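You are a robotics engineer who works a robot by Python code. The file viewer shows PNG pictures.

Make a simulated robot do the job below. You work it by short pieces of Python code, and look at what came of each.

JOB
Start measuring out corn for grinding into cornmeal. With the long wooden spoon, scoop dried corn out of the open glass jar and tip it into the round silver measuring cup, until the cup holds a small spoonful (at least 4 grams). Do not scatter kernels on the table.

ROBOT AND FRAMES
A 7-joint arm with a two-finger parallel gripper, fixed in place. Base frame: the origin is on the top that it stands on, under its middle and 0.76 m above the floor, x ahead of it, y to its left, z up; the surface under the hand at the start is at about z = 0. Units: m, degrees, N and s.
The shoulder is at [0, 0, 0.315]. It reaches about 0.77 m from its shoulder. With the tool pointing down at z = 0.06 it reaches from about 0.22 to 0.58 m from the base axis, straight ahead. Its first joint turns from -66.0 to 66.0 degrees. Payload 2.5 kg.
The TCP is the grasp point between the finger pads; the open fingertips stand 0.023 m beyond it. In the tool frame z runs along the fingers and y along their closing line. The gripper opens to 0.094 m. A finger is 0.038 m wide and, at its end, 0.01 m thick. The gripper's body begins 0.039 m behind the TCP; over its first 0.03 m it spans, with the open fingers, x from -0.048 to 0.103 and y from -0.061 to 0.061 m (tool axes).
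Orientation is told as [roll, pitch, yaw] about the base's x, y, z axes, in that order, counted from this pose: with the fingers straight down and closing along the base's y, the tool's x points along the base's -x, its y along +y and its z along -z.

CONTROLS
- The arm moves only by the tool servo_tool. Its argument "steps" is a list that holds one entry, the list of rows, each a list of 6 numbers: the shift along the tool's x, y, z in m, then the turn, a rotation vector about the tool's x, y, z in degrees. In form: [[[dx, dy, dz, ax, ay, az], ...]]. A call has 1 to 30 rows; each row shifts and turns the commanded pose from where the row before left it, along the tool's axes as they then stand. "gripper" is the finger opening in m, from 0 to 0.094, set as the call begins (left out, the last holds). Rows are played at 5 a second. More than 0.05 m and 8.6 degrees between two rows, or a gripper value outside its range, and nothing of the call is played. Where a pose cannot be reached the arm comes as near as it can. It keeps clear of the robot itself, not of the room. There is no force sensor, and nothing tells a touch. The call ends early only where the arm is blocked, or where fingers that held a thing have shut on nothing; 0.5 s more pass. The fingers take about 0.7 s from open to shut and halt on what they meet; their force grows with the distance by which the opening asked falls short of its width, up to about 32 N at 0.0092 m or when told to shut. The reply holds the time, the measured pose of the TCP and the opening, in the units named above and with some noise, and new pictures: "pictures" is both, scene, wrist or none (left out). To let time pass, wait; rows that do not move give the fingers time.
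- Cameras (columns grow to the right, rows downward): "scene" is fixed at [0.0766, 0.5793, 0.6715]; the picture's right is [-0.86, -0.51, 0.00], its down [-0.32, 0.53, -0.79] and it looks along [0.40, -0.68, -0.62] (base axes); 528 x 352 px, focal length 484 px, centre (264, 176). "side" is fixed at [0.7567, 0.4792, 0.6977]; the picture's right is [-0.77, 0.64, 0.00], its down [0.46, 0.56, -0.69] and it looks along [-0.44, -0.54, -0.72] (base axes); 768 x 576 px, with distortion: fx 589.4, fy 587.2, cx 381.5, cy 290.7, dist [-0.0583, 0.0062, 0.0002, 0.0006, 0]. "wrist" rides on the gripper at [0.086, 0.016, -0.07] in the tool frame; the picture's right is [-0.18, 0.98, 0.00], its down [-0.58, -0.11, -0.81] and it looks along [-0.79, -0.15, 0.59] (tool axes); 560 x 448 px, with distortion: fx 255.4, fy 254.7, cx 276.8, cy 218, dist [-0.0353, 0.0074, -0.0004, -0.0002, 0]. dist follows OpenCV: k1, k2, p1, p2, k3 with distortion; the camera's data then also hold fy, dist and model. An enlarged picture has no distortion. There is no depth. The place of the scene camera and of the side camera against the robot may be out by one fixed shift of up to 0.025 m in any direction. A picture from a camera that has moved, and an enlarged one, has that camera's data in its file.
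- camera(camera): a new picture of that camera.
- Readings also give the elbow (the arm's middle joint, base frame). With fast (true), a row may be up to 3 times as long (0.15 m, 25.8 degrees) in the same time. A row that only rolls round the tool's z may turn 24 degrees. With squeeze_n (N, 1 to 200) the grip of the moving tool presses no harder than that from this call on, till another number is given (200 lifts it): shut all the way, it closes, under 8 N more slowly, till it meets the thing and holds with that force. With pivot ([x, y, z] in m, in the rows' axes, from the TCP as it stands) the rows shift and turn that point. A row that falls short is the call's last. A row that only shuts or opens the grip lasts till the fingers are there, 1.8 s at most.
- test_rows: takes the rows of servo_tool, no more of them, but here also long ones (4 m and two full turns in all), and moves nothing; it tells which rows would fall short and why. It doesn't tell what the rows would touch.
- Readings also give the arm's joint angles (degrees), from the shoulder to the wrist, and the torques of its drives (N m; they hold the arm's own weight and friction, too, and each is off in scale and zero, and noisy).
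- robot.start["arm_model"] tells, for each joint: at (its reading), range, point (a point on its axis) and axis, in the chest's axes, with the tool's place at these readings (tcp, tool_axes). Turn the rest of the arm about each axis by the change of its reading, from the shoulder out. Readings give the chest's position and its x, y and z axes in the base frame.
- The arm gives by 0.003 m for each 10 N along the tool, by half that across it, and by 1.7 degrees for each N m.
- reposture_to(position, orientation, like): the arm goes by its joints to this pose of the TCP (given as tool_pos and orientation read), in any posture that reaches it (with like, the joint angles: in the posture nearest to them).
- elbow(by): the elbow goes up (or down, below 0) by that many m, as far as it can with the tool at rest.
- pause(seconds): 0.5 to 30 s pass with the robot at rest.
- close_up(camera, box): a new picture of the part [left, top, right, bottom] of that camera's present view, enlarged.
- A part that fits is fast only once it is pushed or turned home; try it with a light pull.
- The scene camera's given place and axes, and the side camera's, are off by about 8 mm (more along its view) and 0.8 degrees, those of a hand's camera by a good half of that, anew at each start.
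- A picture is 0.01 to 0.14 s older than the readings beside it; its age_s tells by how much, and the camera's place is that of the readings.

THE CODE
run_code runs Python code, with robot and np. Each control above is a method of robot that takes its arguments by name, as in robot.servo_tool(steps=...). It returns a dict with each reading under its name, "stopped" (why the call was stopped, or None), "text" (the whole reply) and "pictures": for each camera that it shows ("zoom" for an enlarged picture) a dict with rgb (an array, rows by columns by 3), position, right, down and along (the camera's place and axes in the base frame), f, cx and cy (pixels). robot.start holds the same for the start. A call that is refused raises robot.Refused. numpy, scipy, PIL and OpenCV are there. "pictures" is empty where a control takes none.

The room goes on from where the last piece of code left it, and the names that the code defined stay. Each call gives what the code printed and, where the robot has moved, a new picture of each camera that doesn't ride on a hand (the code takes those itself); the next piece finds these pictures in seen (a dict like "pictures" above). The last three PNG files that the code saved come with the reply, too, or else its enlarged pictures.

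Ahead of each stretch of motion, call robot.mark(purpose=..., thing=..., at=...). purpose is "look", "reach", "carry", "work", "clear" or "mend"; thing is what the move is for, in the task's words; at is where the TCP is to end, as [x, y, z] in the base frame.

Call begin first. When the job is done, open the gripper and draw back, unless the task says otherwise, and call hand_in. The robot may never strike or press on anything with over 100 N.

Request:
begin()

```text
The code runs in /workdir/runs/start0.
time: 0.0
tool_pos: [0.4143, -0.0097, 0.3307]
orientation: [0.0, 0.0, 0.0]
opening: 0.0939
joint angles: [1.5, 19.7, 0.2, 92.5, -0.1, 67.8, -1.4]
joint torques: [-0.13, -7.6, -0.13, -5.07, 0.07, 0.01, 0.09]
elbow: [0.128, -0.0023, 0.5878]
chest position: [-0.0006, 0.0002, 0.3147]
chest axes: [[1.0, 0.0002, 0.0], [-0.0002, 1.0, 0.0], [0.0, 0.0, 1.0]]
at 0 s; pictures: scene, side
```

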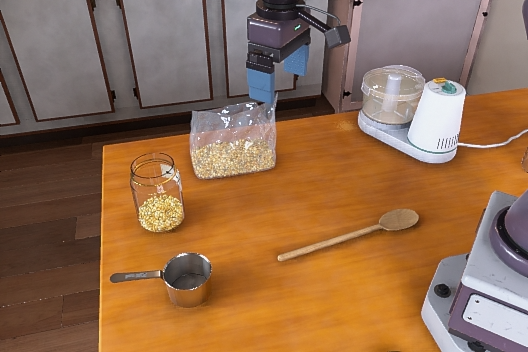

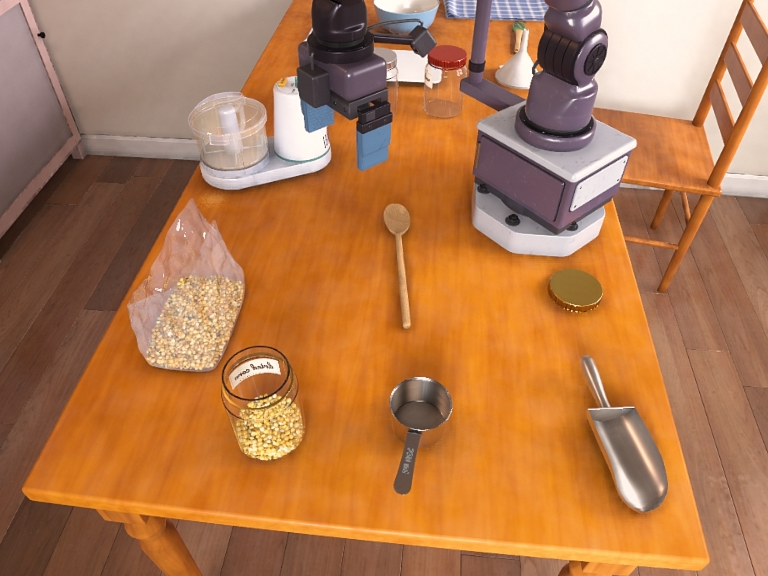

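```python
import json
from PIL import Image
print(robot.start.keys())
print(robot.start['arm_model'])
for k,v in robot.start['pictures'].items():
    print(k,{a:(b if a!='rgb' else b.shape) for a,b in v.items()})
w=robot.camera(camera='wrist')
print(w['text'])
print({a:(b if a!='rgb' else b.shape) for a,b in w['pictures']['wrist'].items()})
Image.fromarray(w['pictures']['wrist']['rgb']).save('w0.png')
z1=robot.close_up(camera='side',box=[190,320,350,480])
print(z1['text'])
print({a:(b if a!='rgb' else b.shape) for a,b in z1['pictures']['zoom'].items()})
Image.fromarray(z1['pictures']['zoom']['rgb']).save('z1.png')
z2=robot.close_up(camera='scene',box=[105,140,210,245])
Image.fromarray(z2['pictures']['zoom']['rgb']).save('z2.png')
```

```text
dict_keys(['stopped', 'text', 'time', 'tool_pos', 'orientation', 'opening', 'joint angles', 'joint torques', 'elbow', 'chest position', 'chest axes', 'pictures', 'arm_model'])
{'at': [1.55, 19.66, 0.19, 92.54, -0.07, 67.8, -1.35], 'range': [[-64.0, 64.0], [-84.0, 118.0], [-147.0, 147.0], [2.0, 147.0], [-164.0, 164.0], [-115.0, 115.0], [-172.0, 172.0]], 'point': [[0.0, 0.0, -0.115], [0.0, 0.0, 0.0], [0.0303, -0.0008, 0.0848], [0.1266, -0.0033, 0.2733], [0.2258, -0.0057, 0.2624], [0.4147, -0.0101, 0.1853], [0.4147, -0.0101, 0.1213]], 'axis': [[0.0, 0.0, -1.0], [0.027, 0.9996, 0.0], [0.3362, -0.0091, 0.9417], [0.0239, 0.9997, 0.0011], [0.9256, -0.0217, -0.3778], [0.0235, 0.9997, -0.0001], [0.0, -0.0001, -1.0]], 'slides': [False, False, False, False, False, False, False], 'tcp': [0.4147, -0.0101, 0.0143], 'tool_axes': [[-1.0, -0.0002, 0.0], [-0.0002, 1.0, -0.0001], [0.0, -0.0001, -1.0]]}
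scene {'position': array([0.0766, 0.5793, 0.6715]), 'right': array([-0.8579, -0.5139,  0.    ]), 'down': array([-0.3169,  0.5291, -0.7871]), 'along': array([ 0.4045, -0.6753, -0.6168]), 'f': 483.6, 'cx': 264.0, 'cy': 176.0, 'age_s': 0.027, 'rgb': (352, 528, 3)}
wrist {'position': array([0.3286, 0.0065, 0.3999]), 'right': array([ 1.843e-01,  9.829e-01, -1.000e-04]), 'down': array([ 0.5809, -0.1089,  0.8066]), 'along': array([ 0.7928, -0.1487, -0.5911]), 'f': 255.4, 'cx': 276.8, 'cy': 218.0, 'fy': 254.7, 'dist': array([-0.0353,  0.0074, -0.0004, -0.0002,  0.    ]), 'model': 'radial', 'age_s': 0.028, 'rgb': (448, 560, 3)}
side {'position': array([0.7567, 0.4792, 0.6977]), 'right': array([-0.7723,  0.6353,  0.    ]), 'down': array([ 0.4579,  0.5567, -0.6931]), 'along': array([-0.4403, -0.5353, -0.7208]), 'f': 589.4, 'cx': 381.5, 'cy': 290.7, 'fy': 587.2, 'dist': array([-0.0583,  0.0062,  0.0002,  0.0006,  0.    ]), 'model': 'radial', 'age_s': 0.028, 'rgb': (576, 768, 3)}
taken
{'position': array([0.3286, 0.0065, 0.3999]), 'right': array([ 1.843e-01,  9.829e-01, -1.000e-04]), 'down': array([ 0.5809, -0.1089,  0.8066]), 'along': array([ 0.7928, -0.1487, -0.5911]), 'f': 255.4, 'cx': 276.8, 'cy': 218.0, 'fy': 254.7, 'dist': array([-0.0353,  0.0074, -0.0004, -0.0002,  0.    ]), 'model': 'radial', 'age_s': 0.028, 'rgb': (448, 560, 3)}
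3.53 times; it has an f, cx and cy of its own
{'position': array([0.7567, 0.4792, 0.6977]), 'right': array([-0.7723,  0.6353,  0.    ]), 'down': array([ 0.4579,  0.5567, -0.6931]), 'along': array([-0.4403, -0.5353, -0.7208]), 'f': 2083.4, 'cx': 782.5, 'cy': -104.1, 'age_s': 0.028, 'rgb': (576, 768, 3)}
at 0 s; pictures: w0.png, z1.png, z2.png
```

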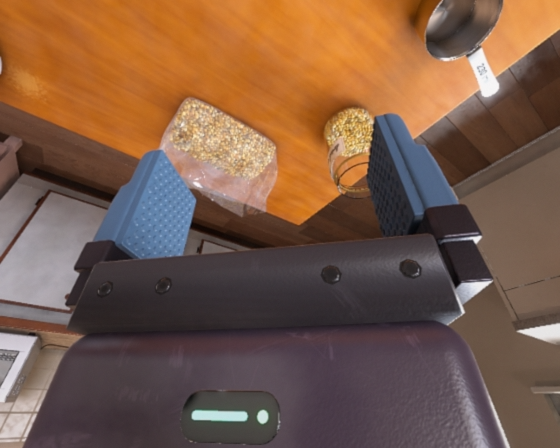

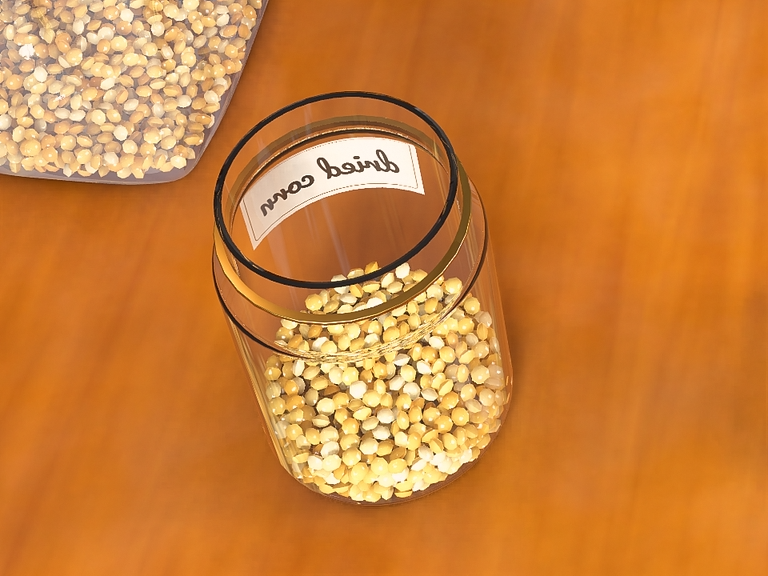

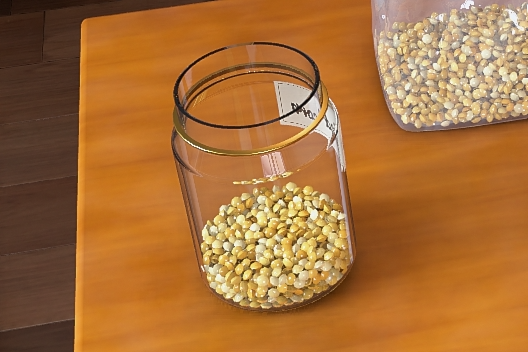

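```python
def zoom(cam,box,name=None):
    z=robot.close_up(camera=cam,box=box)['pictures']['zoom']
    if name: Image.fromarray(z['rgb']).save(name)
    return z
jar_side=z1['pictures']['zoom']; jar_scene=z2['pictures']['zoom']
sp_side=zoom('side',[305,195,495,335],'a.png')
sp_scene=zoom('scene',[270,180,426,284],'b.png')
bowl_scene=zoom('scene',[350,190,438,249],'c.png')
for z in (sp_side,sp_scene,bowl_scene): print(z['f'],z['cx'],z['cy'],z['rgb'].shape)
```

```text
2375.1 309.0 392.5 (576, 768, 3)
1636.7 -20.3 -13.5 (352, 528, 3)
2884.9 -511.6 -83.5 (352, 528, 3)
at 0 s; pictures: a.png, b.png, c.png
```

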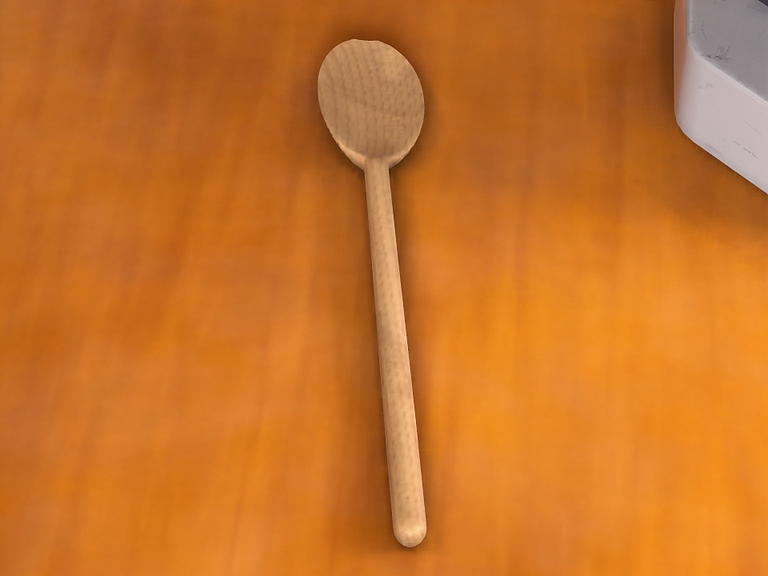

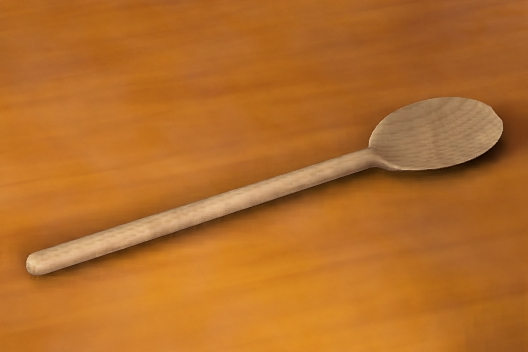

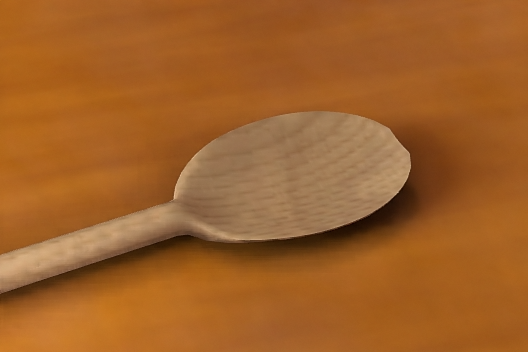

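```python
cup_side=zoom('side',[340,370,510,498],'a.png')
cup_scene=zoom('scene',[102,235,222,315],'b.png')
bowl_side=zoom('side',[340,180,468,276],'c.png')
for z in (cup_side,cup_scene,bowl_side): print(z['f'],z['cx'],z['cy'],z['rgb'].shape)
import cv2
def ray(c,u,v):
    if 'dist' in c and c.get('dist') is not None:
        K=np.array([[c['f'],0,c['cx']],[0,c.get('fy',c['f']),c['cy']],[0,0,1]])
        x,y=cv2.undistortPoints(np.array([[[u,v]]],float),K,np.array(c['dist'])).ravel()
    else:
        x=(u-c['cx'])/c['f']; y=(v-c['cy'])/c['f']
    d=c['right']*x+c['down']*y+c['along']
    return np.array(c['position']),d/np.linalg.norm(d)
def onz(c,u,v,z=0):
    p,d=ray(c,u,v); return p+d*(z-p[2])/d[2]
def tri(*obs):
    A=np.zeros((3,3));b=np.zeros(3);R=[]
    for c,u,v in obs:
        p,d=ray(c,u,v);M=np.eye(3)-np.outer(d,d);A+=M;b+=M@p;R.append((p,M))
    x=np.linalg.solve(A,b)
    return x,[round(float(np.linalg.norm(M@(x-p))),4) for p,M in R]
def proj(c,P):
    P=np.atleast_2d(P)-c['position']
    x=P@c['right']/(P@c['along']);y=P@c['down']/(P@c['along'])
    if c.get('dist') is not None:
        k1,k2,p1,p2,k3=c['dist'];r2=x*x+y*y;s=1+k1*r2+k2*r2**2+k3*r2**3
        x,y=x*s+2*p1*x*y+p2*(r2+2*x*x),y*s+p1*(r2+2*y*y)+2*p2*x*y
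    return np.stack([c['cx']+c['f']*x,c['cy']+c.get('fy',c['f'])*y],1)
np.set_printoptions(precision=4,suppress=True)
print('handle end',tri((sp_side,410,535),(sp_scene,33,264)))
print('neck',tri((sp_side,377,166),(sp_scene,372,157)))
print('tip',tri((sp_side,366,40),(sp_scene,497,113)))
print('jar rim ctr',tri((jar_side,336,190),(jar_scene,247,85)))
```

```text
2604.0 189.8 -352.2 (576, 768, 3)
2127.6 712.8 -259.6 (352, 528, 3)
3511.0 249.4 664.1 (576, 768, 3)
handle end (array([0.3583, 0.0543, 0.0167]), [0.0006, 0.0006])
neck (array([ 0.2314, -0.1132,  0.0191]), [0.0011, 0.0011])
tip (array([ 0.1807, -0.1805,  0.0234]), [0.0015, 0.0015])
jar rim ctr (array([0.6143, 0.0776, 0.1427]), [0.0003, 0.0003])
at 0 s; pictures: a.png, b.png, c.png
```

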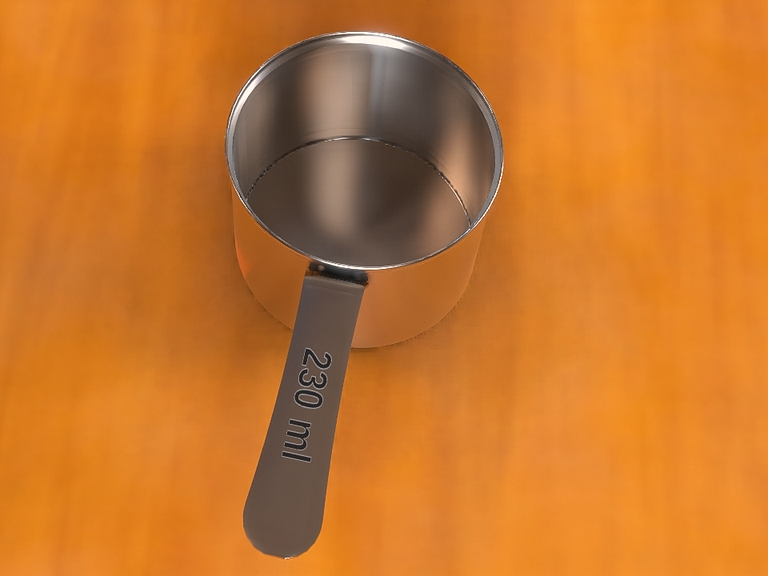

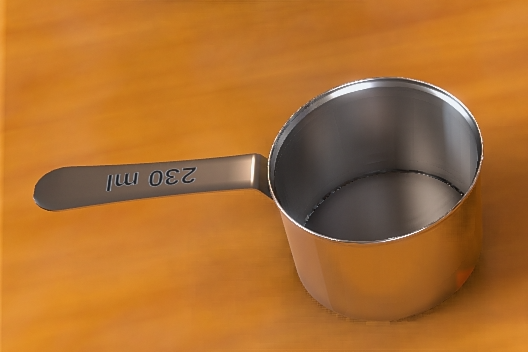

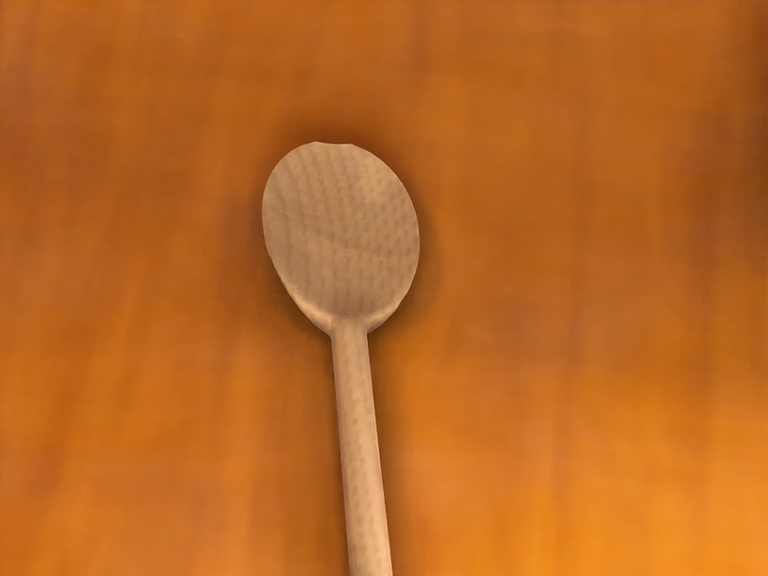

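```python
g_side0=zoom('side',[270,70,418,181],'a.png')
g_scene0=zoom('scene',[215,25,341,109],'b.png')
wz0=zoom('wrist',[300,0,560,208],'c.png')
for z in (g_side0,g_scene0,wz0): print(z['f'],z['cx'],z['cy'],z['rgb'].shape)
T=np.array(robot.start['tool_pos'])
for sy in (1,-1):
  for sx in (1,-1):
    P=T+np.array([sx*0.019,sy*0.047,-0.023])
    print(sx,sy,proj(g_side0,P),proj(g_scene0,P))
```

```text
2990.2 576.8 1135.9 (576, 768, 3)
2026.3 205.3 632.8 (352, 528, 3)
522.5 -46.2 465.9 (445, 560, 3)
1 1 [[436.4658 575.1403]] [[129.5116 319.8638]]
-1 1 [[569.5989 512.1251]] [[219.7259 347.0992]]
1 -1 [[195.0318 394.5869]] [[258.1745 218.4888]]
-1 -1 [[324.5073 340.0873]] [[343.5996 241.5251]]
at 0 s; pictures: a.png, b.png, c.png
```

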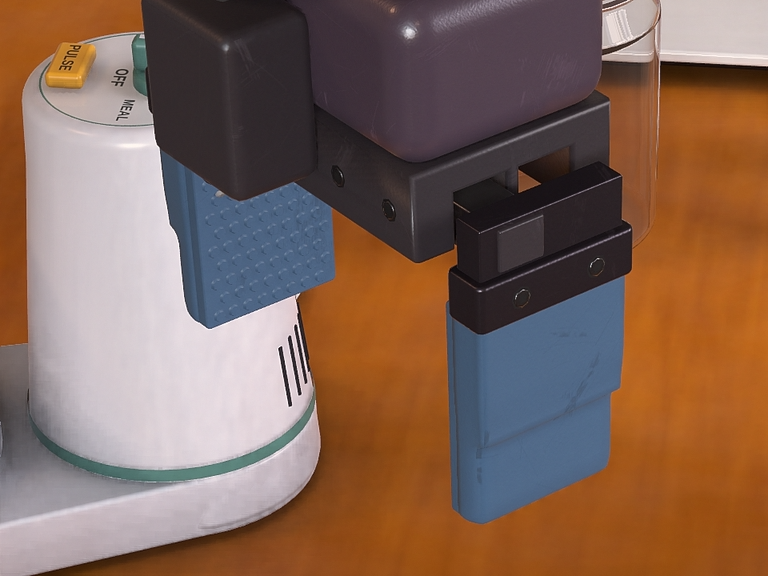

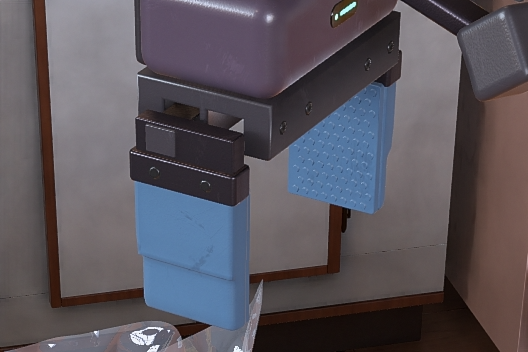

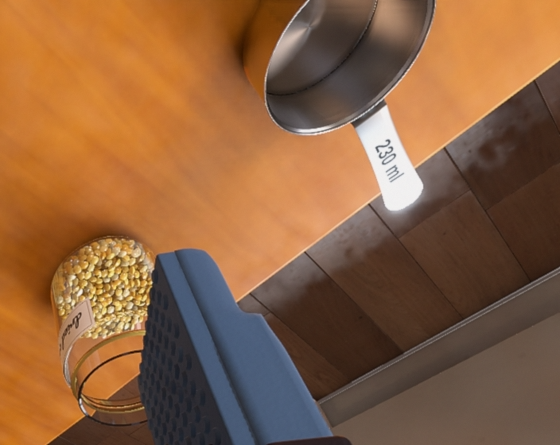

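```python
T=np.array([0.4145,-0.0099,0.330])
cs=[((1,-0.047),(209,328),(288,191)),((-1,-0.047),(334,277),(374,214)),((1,0.057),(476,526),(145,304)),((-1,0.057),(610,467),(237,332))]
for (sx,y),a,b in cs:
    P=T+np.array([sx*0.019,y,-0.023])
    X,r=tri((g_side0,*a),(g_scene0,*b)); print(P,X,X-P,r)
print('cup handle tip',tri((cup_side,281,558),(cup_scene,34,196)), tri((cup_side,281,558),(cup_scene,34,196),(wz0,407,207)))
print('cup ctr',tri((cup_side,365,150),(cup_scene,376,160)))
# table corners etc.
S=robot.start['pictures']['side'];C=robot.start['pictures']['scene'];W0=w['pictures']['wrist']
print('table corner',tri((S,23,489),(C,104,146)), onz(W0,297,225,0))
b1=zoom('side',[460,100,660,270],'a.png')
b2=zoom('scene',[400,180,528,352],'b.png')
Image.fromarray(S['rgb']).resize((1536,1152),Image.LANCZOS).save('c.png')
```

```text
[ 0.4335 -0.0569  0.307 ] [ 0.4238 -0.0631  0.319 ] [-0.0097 -0.0062  0.012 ] [0.0001, 0.0001]
[ 0.3955 -0.0569  0.307 ] [ 0.3865 -0.0639  0.3184] [-0.009  -0.007   0.0114] [0.0001, 0.0001]
[0.4335 0.0471 0.307 ] [0.4244 0.0405 0.3183] [-0.0091 -0.0066  0.0113] [0.0001, 0.0001]
[0.3955 0.0471 0.307 ] [0.3864 0.0407 0.3179] [-0.0091 -0.0064  0.0109] [0.0002, 0.0002]
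cup handle tip (array([0.5529, 0.2683, 0.0587]), [0.0004, 0.0004]) (array([0.5544, 0.2677, 0.059 ]), [0.0015, 0.0016, 0.0027])
cup ctr (array([0.4551, 0.1915, 0.0599]), [0.0001, 0.0001])
table corner (array([ 0.9018, -0.0487,  0.01  ]), [0.0009, 0.0009]) [ 0.9073 -0.0455  0.    ]
at 0 s; pictures: a.png, b.png, c.png
```

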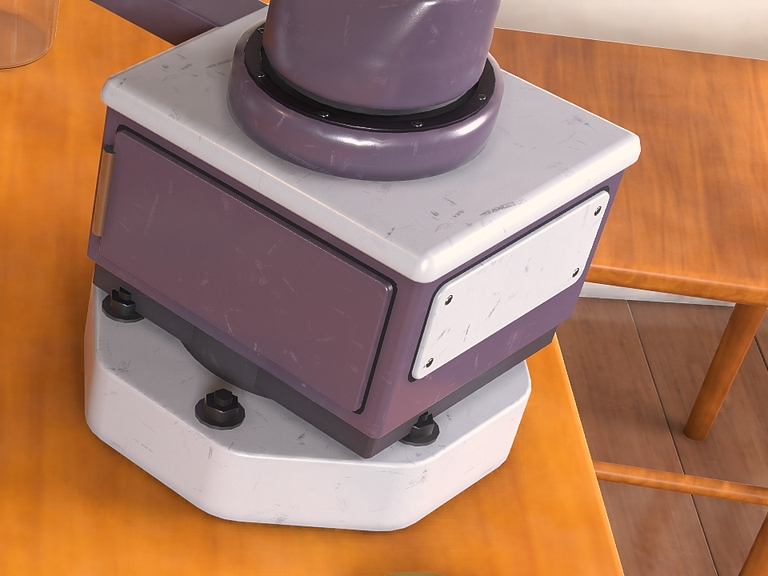

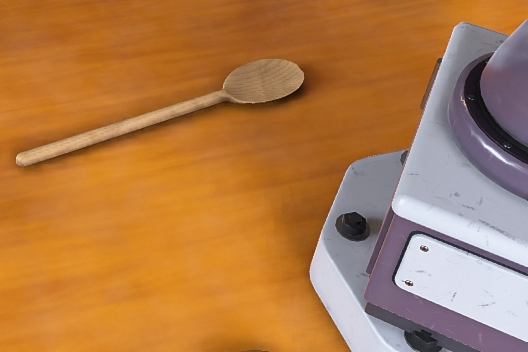

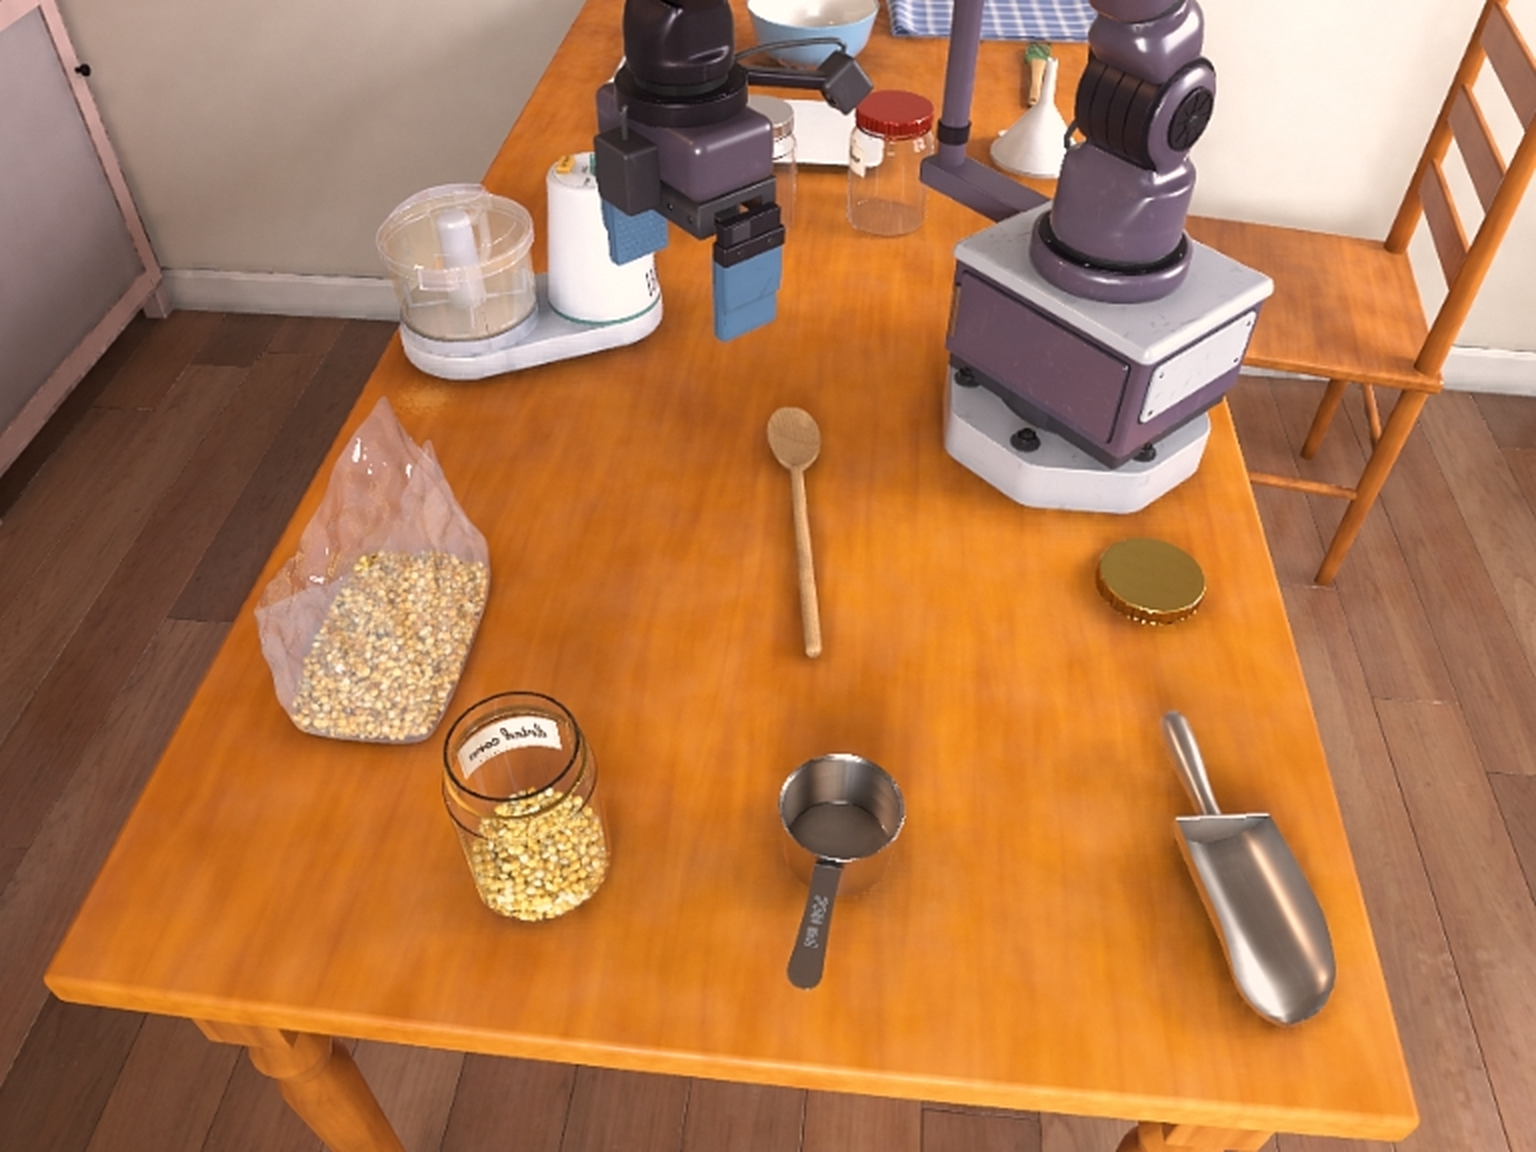

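```python
from scipy.optimize import least_squares, minimize
from scipy.spatial.transform import Rotation as Rot
from scipy import ndimage as ndi
SH=np.array([0.0092,0.0065,-0.0114])
CAL={'side':np.r_[SH,0,0,0],'scene':np.r_[SH,0,0,0]}
def camname(c):
    if np.allclose(c['position'],S['position'],atol=1e-3): return 'side'
    if np.allclose(c['position'],C['position'],atol=1e-3): return 'scene'
    return 'wrist'
def fix(c,cal=None):
    cal=cal or CAL
    n=camname(c)
    if n not in cal: return c
    p=cal[n]; R=Rot.from_rotvec(p[3:6]).as_matrix()
    d=dict(c); d['position']=c['position']+p[:3]
    for k in('right','down','along'): d[k]=R@c[k]
    return d
jS=zoom('side',[180,338,350,466],'a.png')
jC=zoom('scene',[92,148,224,236])
Image.fromarray(jC['rgb']).resize((1056,704),Image.LANCZOS).save('b.png')
jW=zoom('wrist',[290,100,415,200],'c.png')
print(jS['f'],jC['f'],jW['f'])
```

```text
2600.6 1934.2 1113.2
at 0 s; pictures: a.png, b.png, c.png
```

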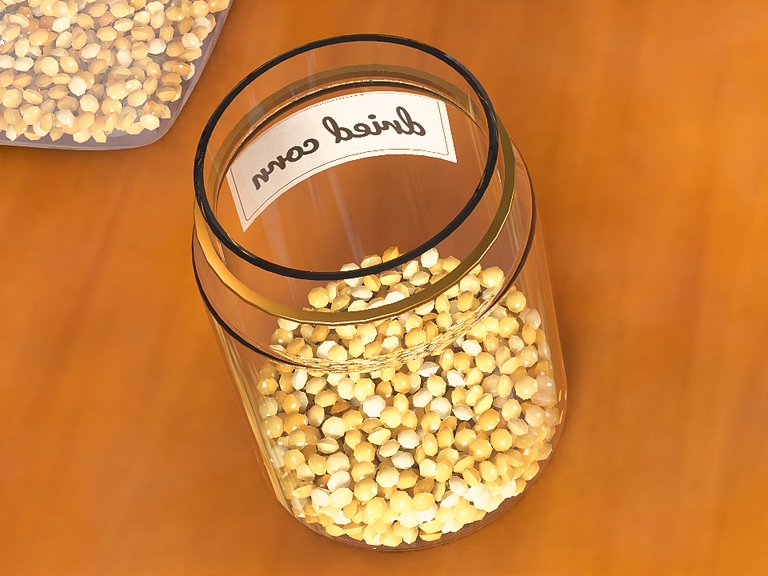

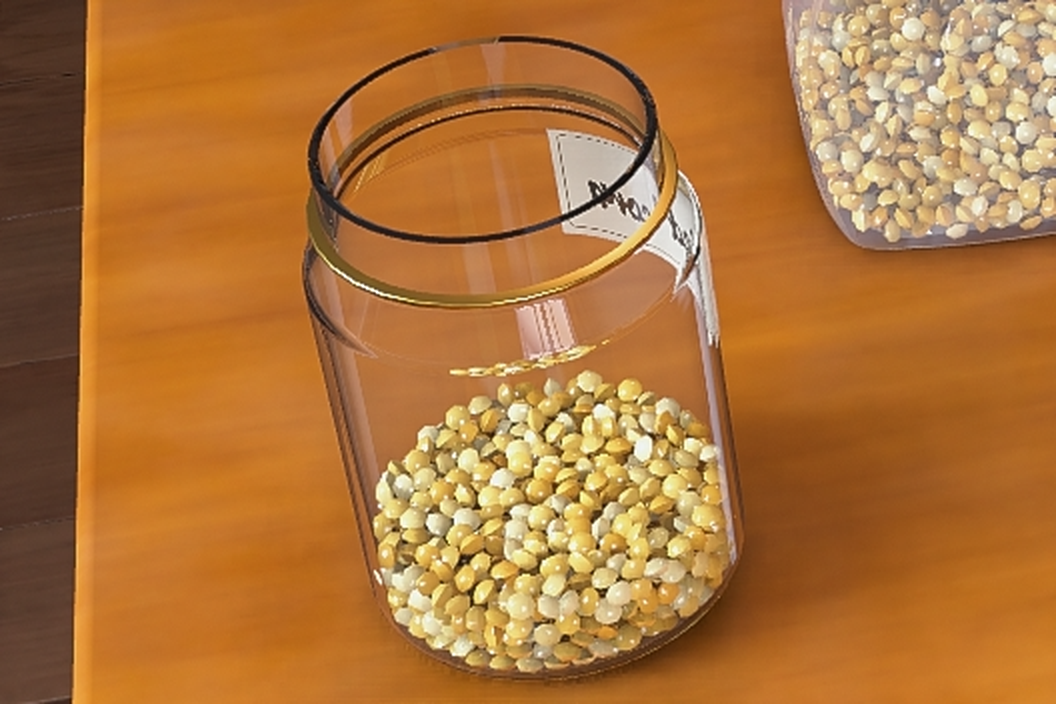

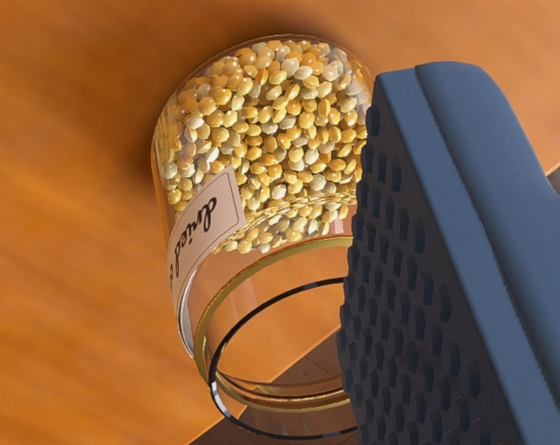

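```python
def circ(x,y,z,r,n=120,a0=0,a1=360):
    a=np.radians(np.linspace(a0,a1,n,endpoint=False))
    return np.c_[x+r*np.cos(a),y+r*np.sin(a),np.full(n,z)]
def samp(img,uv): return ndi.map_coordinates(img,[uv[:,1],uv[:,0]],order=1,mode='nearest')
def fit_rim(cams,p0,sigs=(6,3,1.5)):
    p=np.array(p0)
    for sg in sigs:
        G=[ndi.gaussian_filter(c['rgb'][...,0].astype(float),sg*c['f']/2600) for c in cams]
        def f(q): 
            P=circ(*(q/1000))
            return sum(samp(g,proj(fix(c),P)).mean() for g,c in zip(G,cams))
        r=minimize(f,p*1000,method='Powell'); p=r.x/1000
    return p,r.fun
JR,fv=fit_rim([jS,jC],[0.6235,0.084,0.131,0.038]); print(JR,fv)
def draw(c,curves,name=None,scale=1,pts=False):
    im=cv2.resize(c['rgb'],None,fx=scale,fy=scale,interpolation=cv2.INTER_CUBIC).copy()
    cols=[(0,255,0),(0,0,255),(255,0,255),(0,255,255),(255,255,255),(255,0,0)]
    for i,P in enumerate(curves):
        uv=(proj(fix(c),P)+0.5)*scale-0.5
        for u,v in uv:
            if abs(u)<1e4 and abs(v)<1e4: cv2.circle(im,(int(round(u)),int(round(v))),1,cols[i%6],-1)
    if name: Image.fromarray(im).save(name)
    return im
jx,jy=JR[:2]
cur=[circ(*JR),circ(jx,jy,0.005,0.0445),circ(jx,jy,0.03,0.042),circ(jx,jy,0.1,0.0445),circ(jx,jy,0.116,0.041)]
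draw(jS,cur,'a.png',1.5);draw(jC,cur,'b.png',2);draw(jW,cur,'c.png',1.5);
```

```text
[0.623  0.084  0.1326 0.038 ] 140.96562025592885
at 0 s; pictures: a.png, b.png, c.png
```

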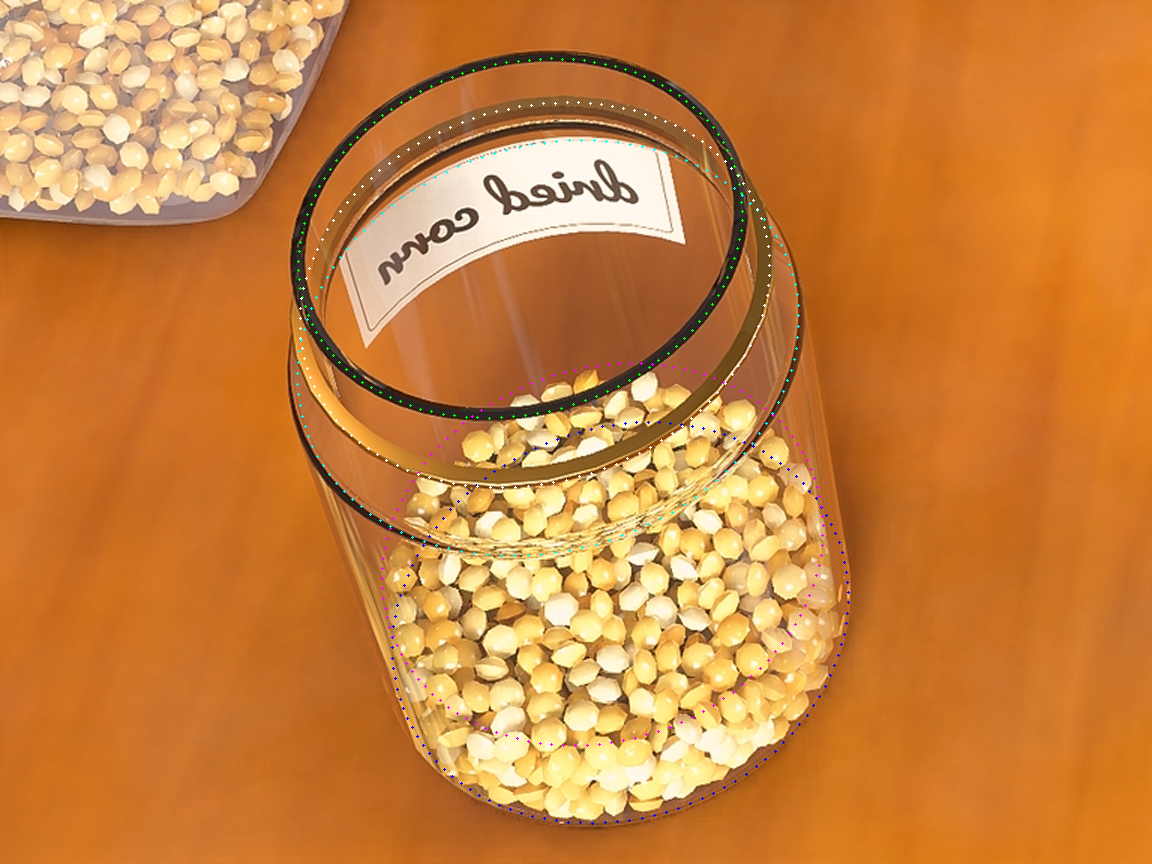

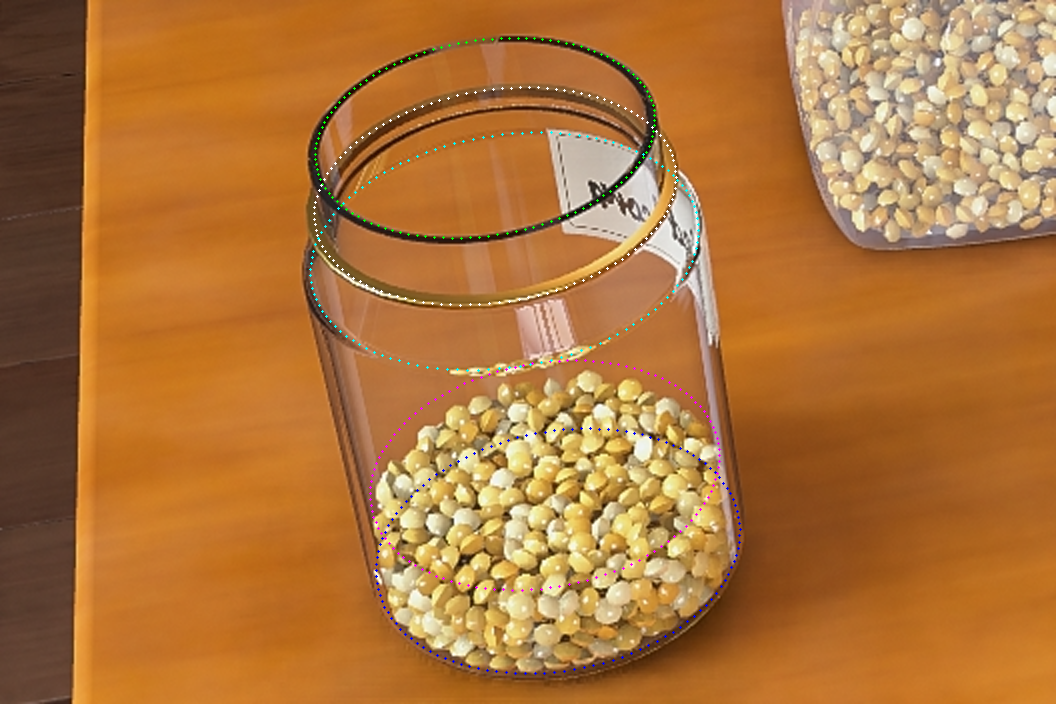

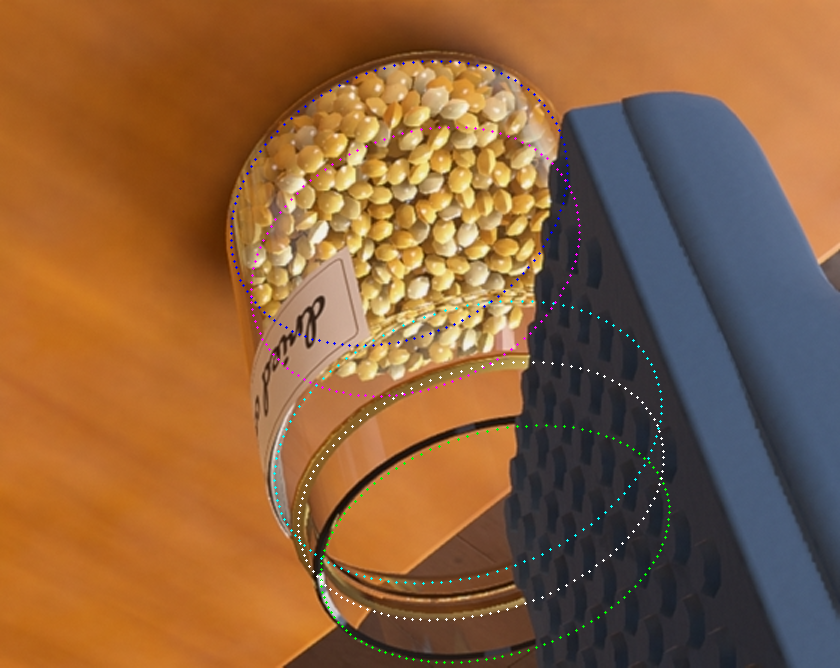

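```python
def spoonmask(c,thr=None):
    im=cv2.GaussianBlur(c['rgb'].astype(np.float32),(0,0),0.8)
    r=im[...,2]/(im[...,0]+1)
    m=(r>(thr or 0.27)).astype(np.uint8)
    return m,r
hS=zoom('side',[345,245,473,341]); hC=zoom('scene',[270,215,358,274])
out=[]
for c in (bowl_side,bowl_scene,hS,hC):
    m,r=spoonmask(c)
    print(np.percentile(r,[5,50,90,95,99]))
    n,l,st,_=cv2.connectedComponentsWithStats(m); k=1+np.argmax(st[1:,4]); m=(l==k).astype(np.uint8)
    cn=max(cv2.findContours(m,cv2.RETR_EXTERNAL,cv2.CHAIN_APPROX_NONE)[0],key=len)[:,0].astype(float)
    H,Wd=m.shape
    c['cn']=cn[(cn[:,0]>2)&(cn[:,0]<Wd-3)&(cn[:,1]>2)&(cn[:,1]<H-3)]
    im=c['rgb'].copy()
    for u,v in c['cn'][::3]: im[int(v),int(u)]=(0,255,0)
    out.append(cv2.resize(im,(768,int(768*H/Wd))))
Image.fromarray(np.hstack([np.vstack(out[:2]),np.vstack(out[2:])])).save('a.png')
# cup rim
ptsS=[(226,140),(362,32),(504,162),(370,270),(262,67),(470,78),(470,231),(255,222)]
ptsC=[(268,170),(385,77),(483,150),(365,243),(300,109),(455,97),(450,213),(290,219)]
def res(q):
    o=[]
    for c,pts in((cup_side,ptsS),(cup_scene,ptsC)):
        for u,v in pts:
            P=onz(fix(c),u,v,q[2]); o.append(np.hypot(*(P[:2]-q[:2]))-q[3])
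    return o
r=least_squares(res,[0.464,0.198,0.05,0.04]);CUP=r.x;print(CUP,r.fun)
draw(cup_side,[circ(*CUP),circ(CUP[0],CUP[1],0.002,0.036)],'b.png');
```

```text
[0.1281 0.1675 0.2194 0.4658 0.5048]
[0.1504 0.2048 0.5296 0.5471 0.5769]
[0.1233 0.1706 0.2154 0.3274 0.5238]
[0.1515 0.2096 0.4874 0.5698 0.6046]
[0.4644 0.1977 0.0498 0.0398] [-0.0003 -0.      0.0002  0.0001 -0.0003 -0.0001 -0.0003  0.0003 -0.0002
  0.0004 -0.0001 -0.     -0.0001  0.0001  0.0001  0.0001]
at 0 s; pictures: a.png, b.png
```

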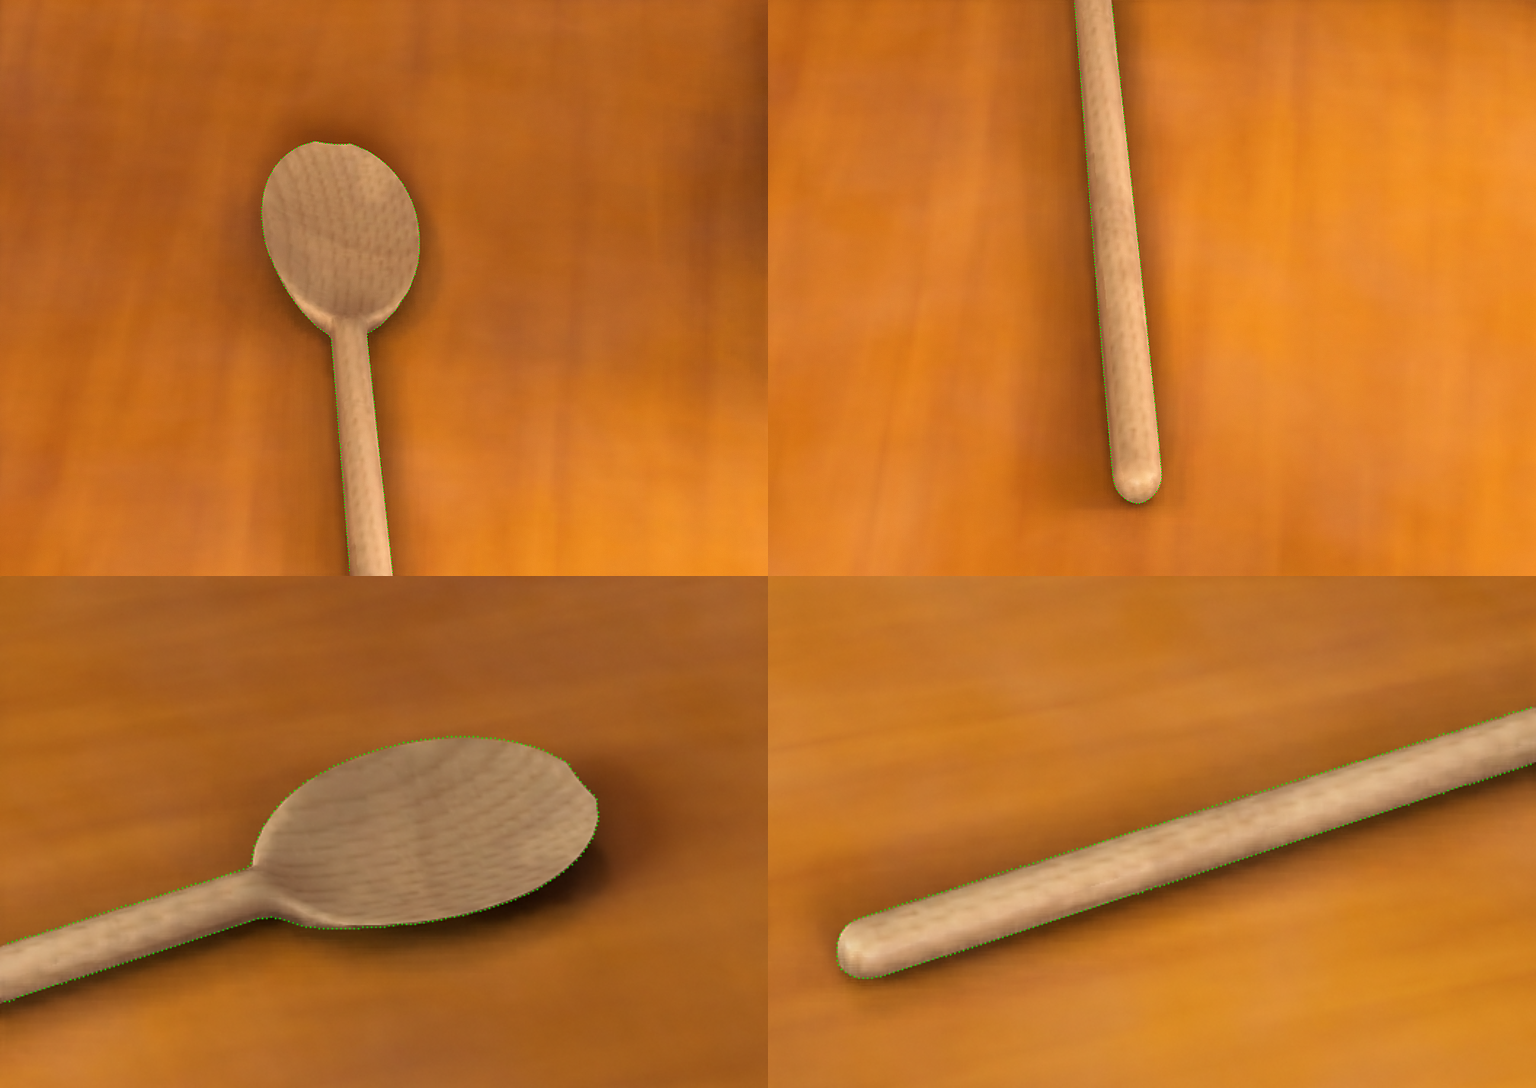

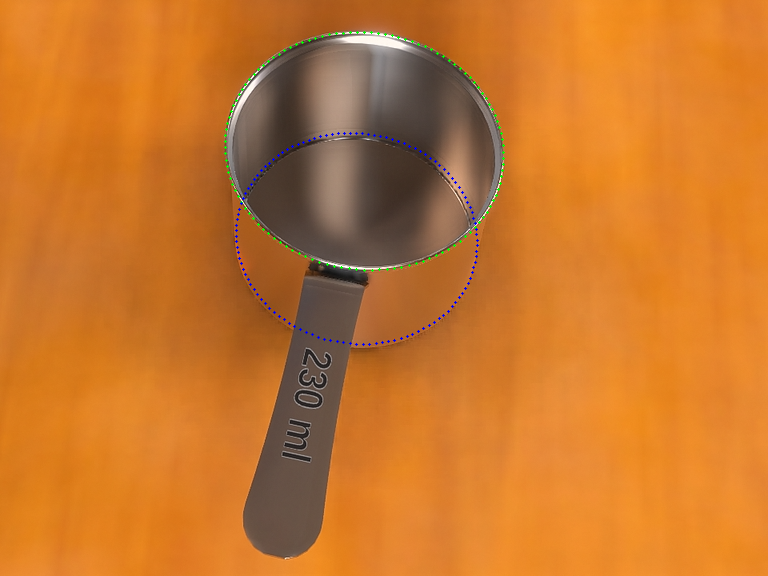

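```python
def rays(c,uv):
    c=fix(c)
    x=(uv[:,0]-c['cx'])/c['f'];y=(uv[:,1]-c['cy'])/c['f']
    d=np.outer(x,c['right'])+np.outer(y,c['down'])+c['along']
    return c['position'],d/np.linalg.norm(d,axis=1)[:,None]
sets=[(hS,hS['cn'][hS['cn'][:,1]<465]),(bowl_side,bowl_side['cn'][bowl_side['cn'][:,1]>350]),
      (hC,hC['cn'][hC['cn'][:,0]>85]),(bowl_scene,bowl_scene['cn'][bowl_scene['cn'][:,0]<160])]
E0=np.array([0.3675,0.0608,0.0053]);N0=np.array([0.2406,-0.1067,0.0077])
s0=(N0-E0)/np.linalg.norm(N0-E0);l0=np.cross([0,0,1],s0);l0/=np.linalg.norm(l0)
def hres(q,ret=False):
    E=E0+q[0]*l0+[0,0,q[1]];N=N0+q[2]*l0+[0,0,q[3]];s=(N-E)/np.linalg.norm(N-E);o=[];info=[]
    for i,(c,uv) in enumerate(sets):
        p,d=rays(c,uv);n=np.cross(d,s);nn=np.linalg.norm(n,axis=1);n/=nn[:,None]
        dist=n@(p-E); t=np.einsum('ij,ij->i',np.cross(d,np.tile(p-E,(len(d),1))),n)/nn
        k=4+2*(i//2)
        o.append(np.abs(dist)-(q[k]+q[k+1]*t));info.append((t,dist))
    if ret: return E,N,s,info
    return np.concatenate(o)
r=least_squares(hres,[0,0,0,0,.006,0,.006,0]);print(r.x,np.std(r.fun))
E,N,s,info=hres(r.x,True);print(E,N,s,np.degrees(np.arctan2(s[1],s[0])))
for t,dist in info:
    print([(round(a,2),round(1000*np.abs(dist[(t>a)&(t<a+.02)]).mean(),2)) for a in np.arange(0,.21,.02) if ((t>a)&(t<a+.02)).sum()>10])
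# tip corners
print(tri((fix(bowl_side),315,141.5),(fix(bowl_scene),390,128.5)),tri((fix(bowl_side),352,144),(fix(bowl_scene),410,153)))
def bowl_xy(c,uv,z0,sl):
    p,d=rays(c,uv); n=np.array([0,0,1.])-sl*s; t=((np.r_[N[:2],z0]-p)@n)/(d@n); P=p+d*t[:,None]-E
    return np.c_[P@s,P@l0]
im=np.full((1200,1500,3),255,np.uint8)
for i,z0 in enumerate((0.009,0.012,0.015)):
  for j,sl in enumerate((0,0.04)):
    for c,col in((bowl_side,(255,0,0)),(bowl_scene,(0,0,255))):
        xy=bowl_xy(c,c['cn'],z0,sl)
        for a,b in xy:
            if a>0.195: cv2.circle(im,(int((a-0.19)*6000)+750*j,int(200+400*i-b*6000)),1,col,-1)
    cv2.line(im,(0,200+400*i),(1500,200+400*i),(0,0,0))
    for a in np.arange(0.2,0.31,0.01): cv2.line(im,(int((a-0.19)*6000)+750*j,195+400*i),(int((a-0.19)*6000)+750*j,205+400*i),(0,0,0))
Image.fromarray(im).save('a.png')
```

```text
[-0.0003  0.0002  0.0004  0.0013  0.0065 -0.006   0.0065 -0.0042] 9.983309509010283e-05
[0.3672 0.061  0.0055] [ 0.2409 -0.107   0.009 ] [-0.6009 -0.7991  0.0164] -126.94091935678418
[(np.float64(0.0), np.float64(6.27)), (np.float64(0.02), np.float64(6.26)), (np.float64(0.04), np.float64(6.21)), (np.float64(0.06), np.float64(6.12)), (np.float64(0.08), np.float64(6.02)), (np.float64(0.1), np.float64(5.85)), (np.float64(0.12), np.float64(5.69)), (np.float64(0.14), np.float64(5.54)), (np.float64(0.16), np.float64(5.42))]
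[(np.float64(0.1), np.float64(5.81)), (np.float64(0.12), np.float64(5.69)), (np.float64(0.14), np.float64(5.55)), (np.float64(0.16), np.float64(5.41)), (np.float64(0.18), np.float64(5.33))]
[(np.float64(0.0), np.float64(6.38)), (np.float64(0.02), np.float64(6.39)), (np.float64(0.04), np.float64(6.32)), (np.float64(0.06), np.float64(6.25)), (np.float64(0.08), np.float64(6.24)), (np.float64(0.1), np.float64(6.09)), (np.float64(0.12), np.float64(5.93)), (np.float64(0.14), np.float64(5.87))]
[(np.float64(0.14), np.float64(5.86)), (np.float64(0.16), np.float64(5.8)), (np.float64(0.18), np.float64(5.73)), (np.float64(0.2), np.float64(5.72))]
(array([ 0.1944, -0.1776,  0.0123]), [0.0012, 0.0012]) (array([ 0.1853, -0.1705,  0.0112]), [0.0013, 0.0013])
at 0 s; pictures: a.png
```

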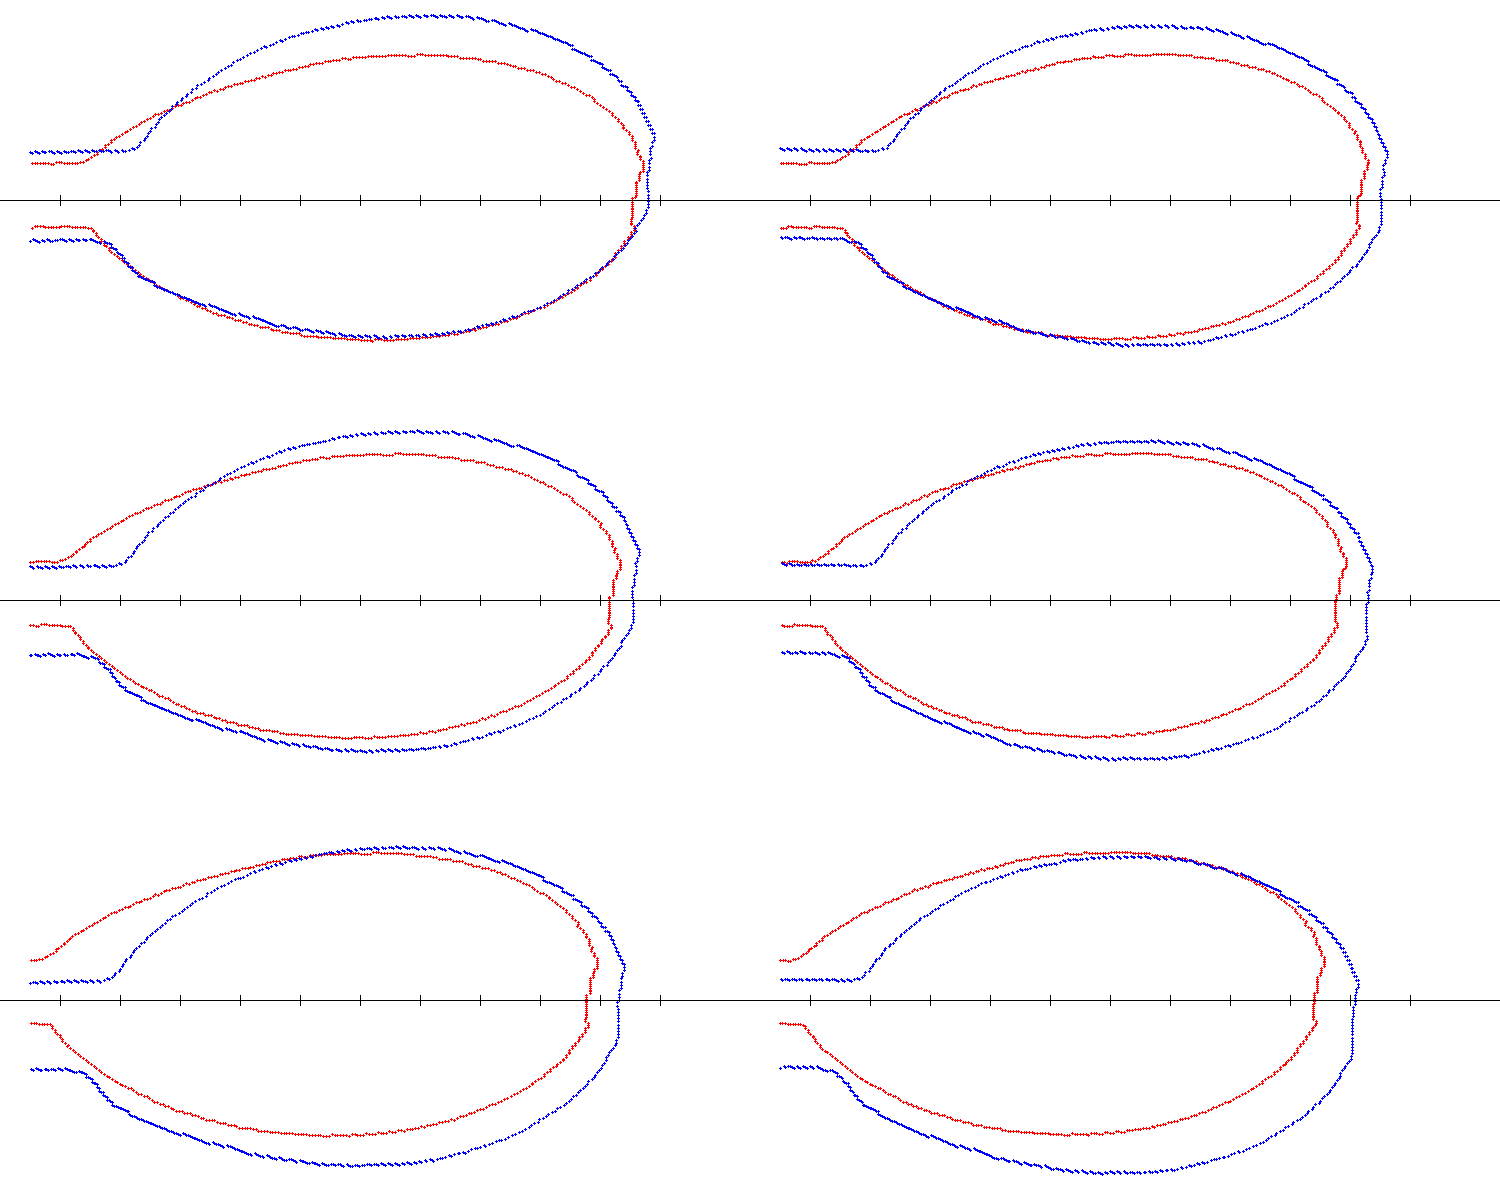

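```python
bS=zoom('side',[70,190,326,382],'a.png')
bC=zoom('scene',[160,85,310,185]);Image.fromarray(bC['rgb']).resize((1056,704),Image.LANCZOS).save('b.png')
bW=zoom('wrist',[130,85,305,225],'c.png')
import os,shutil
print(os.cpu_count())
```

```text
2
at 0 s; pictures: a.png, b.png, c.png
```

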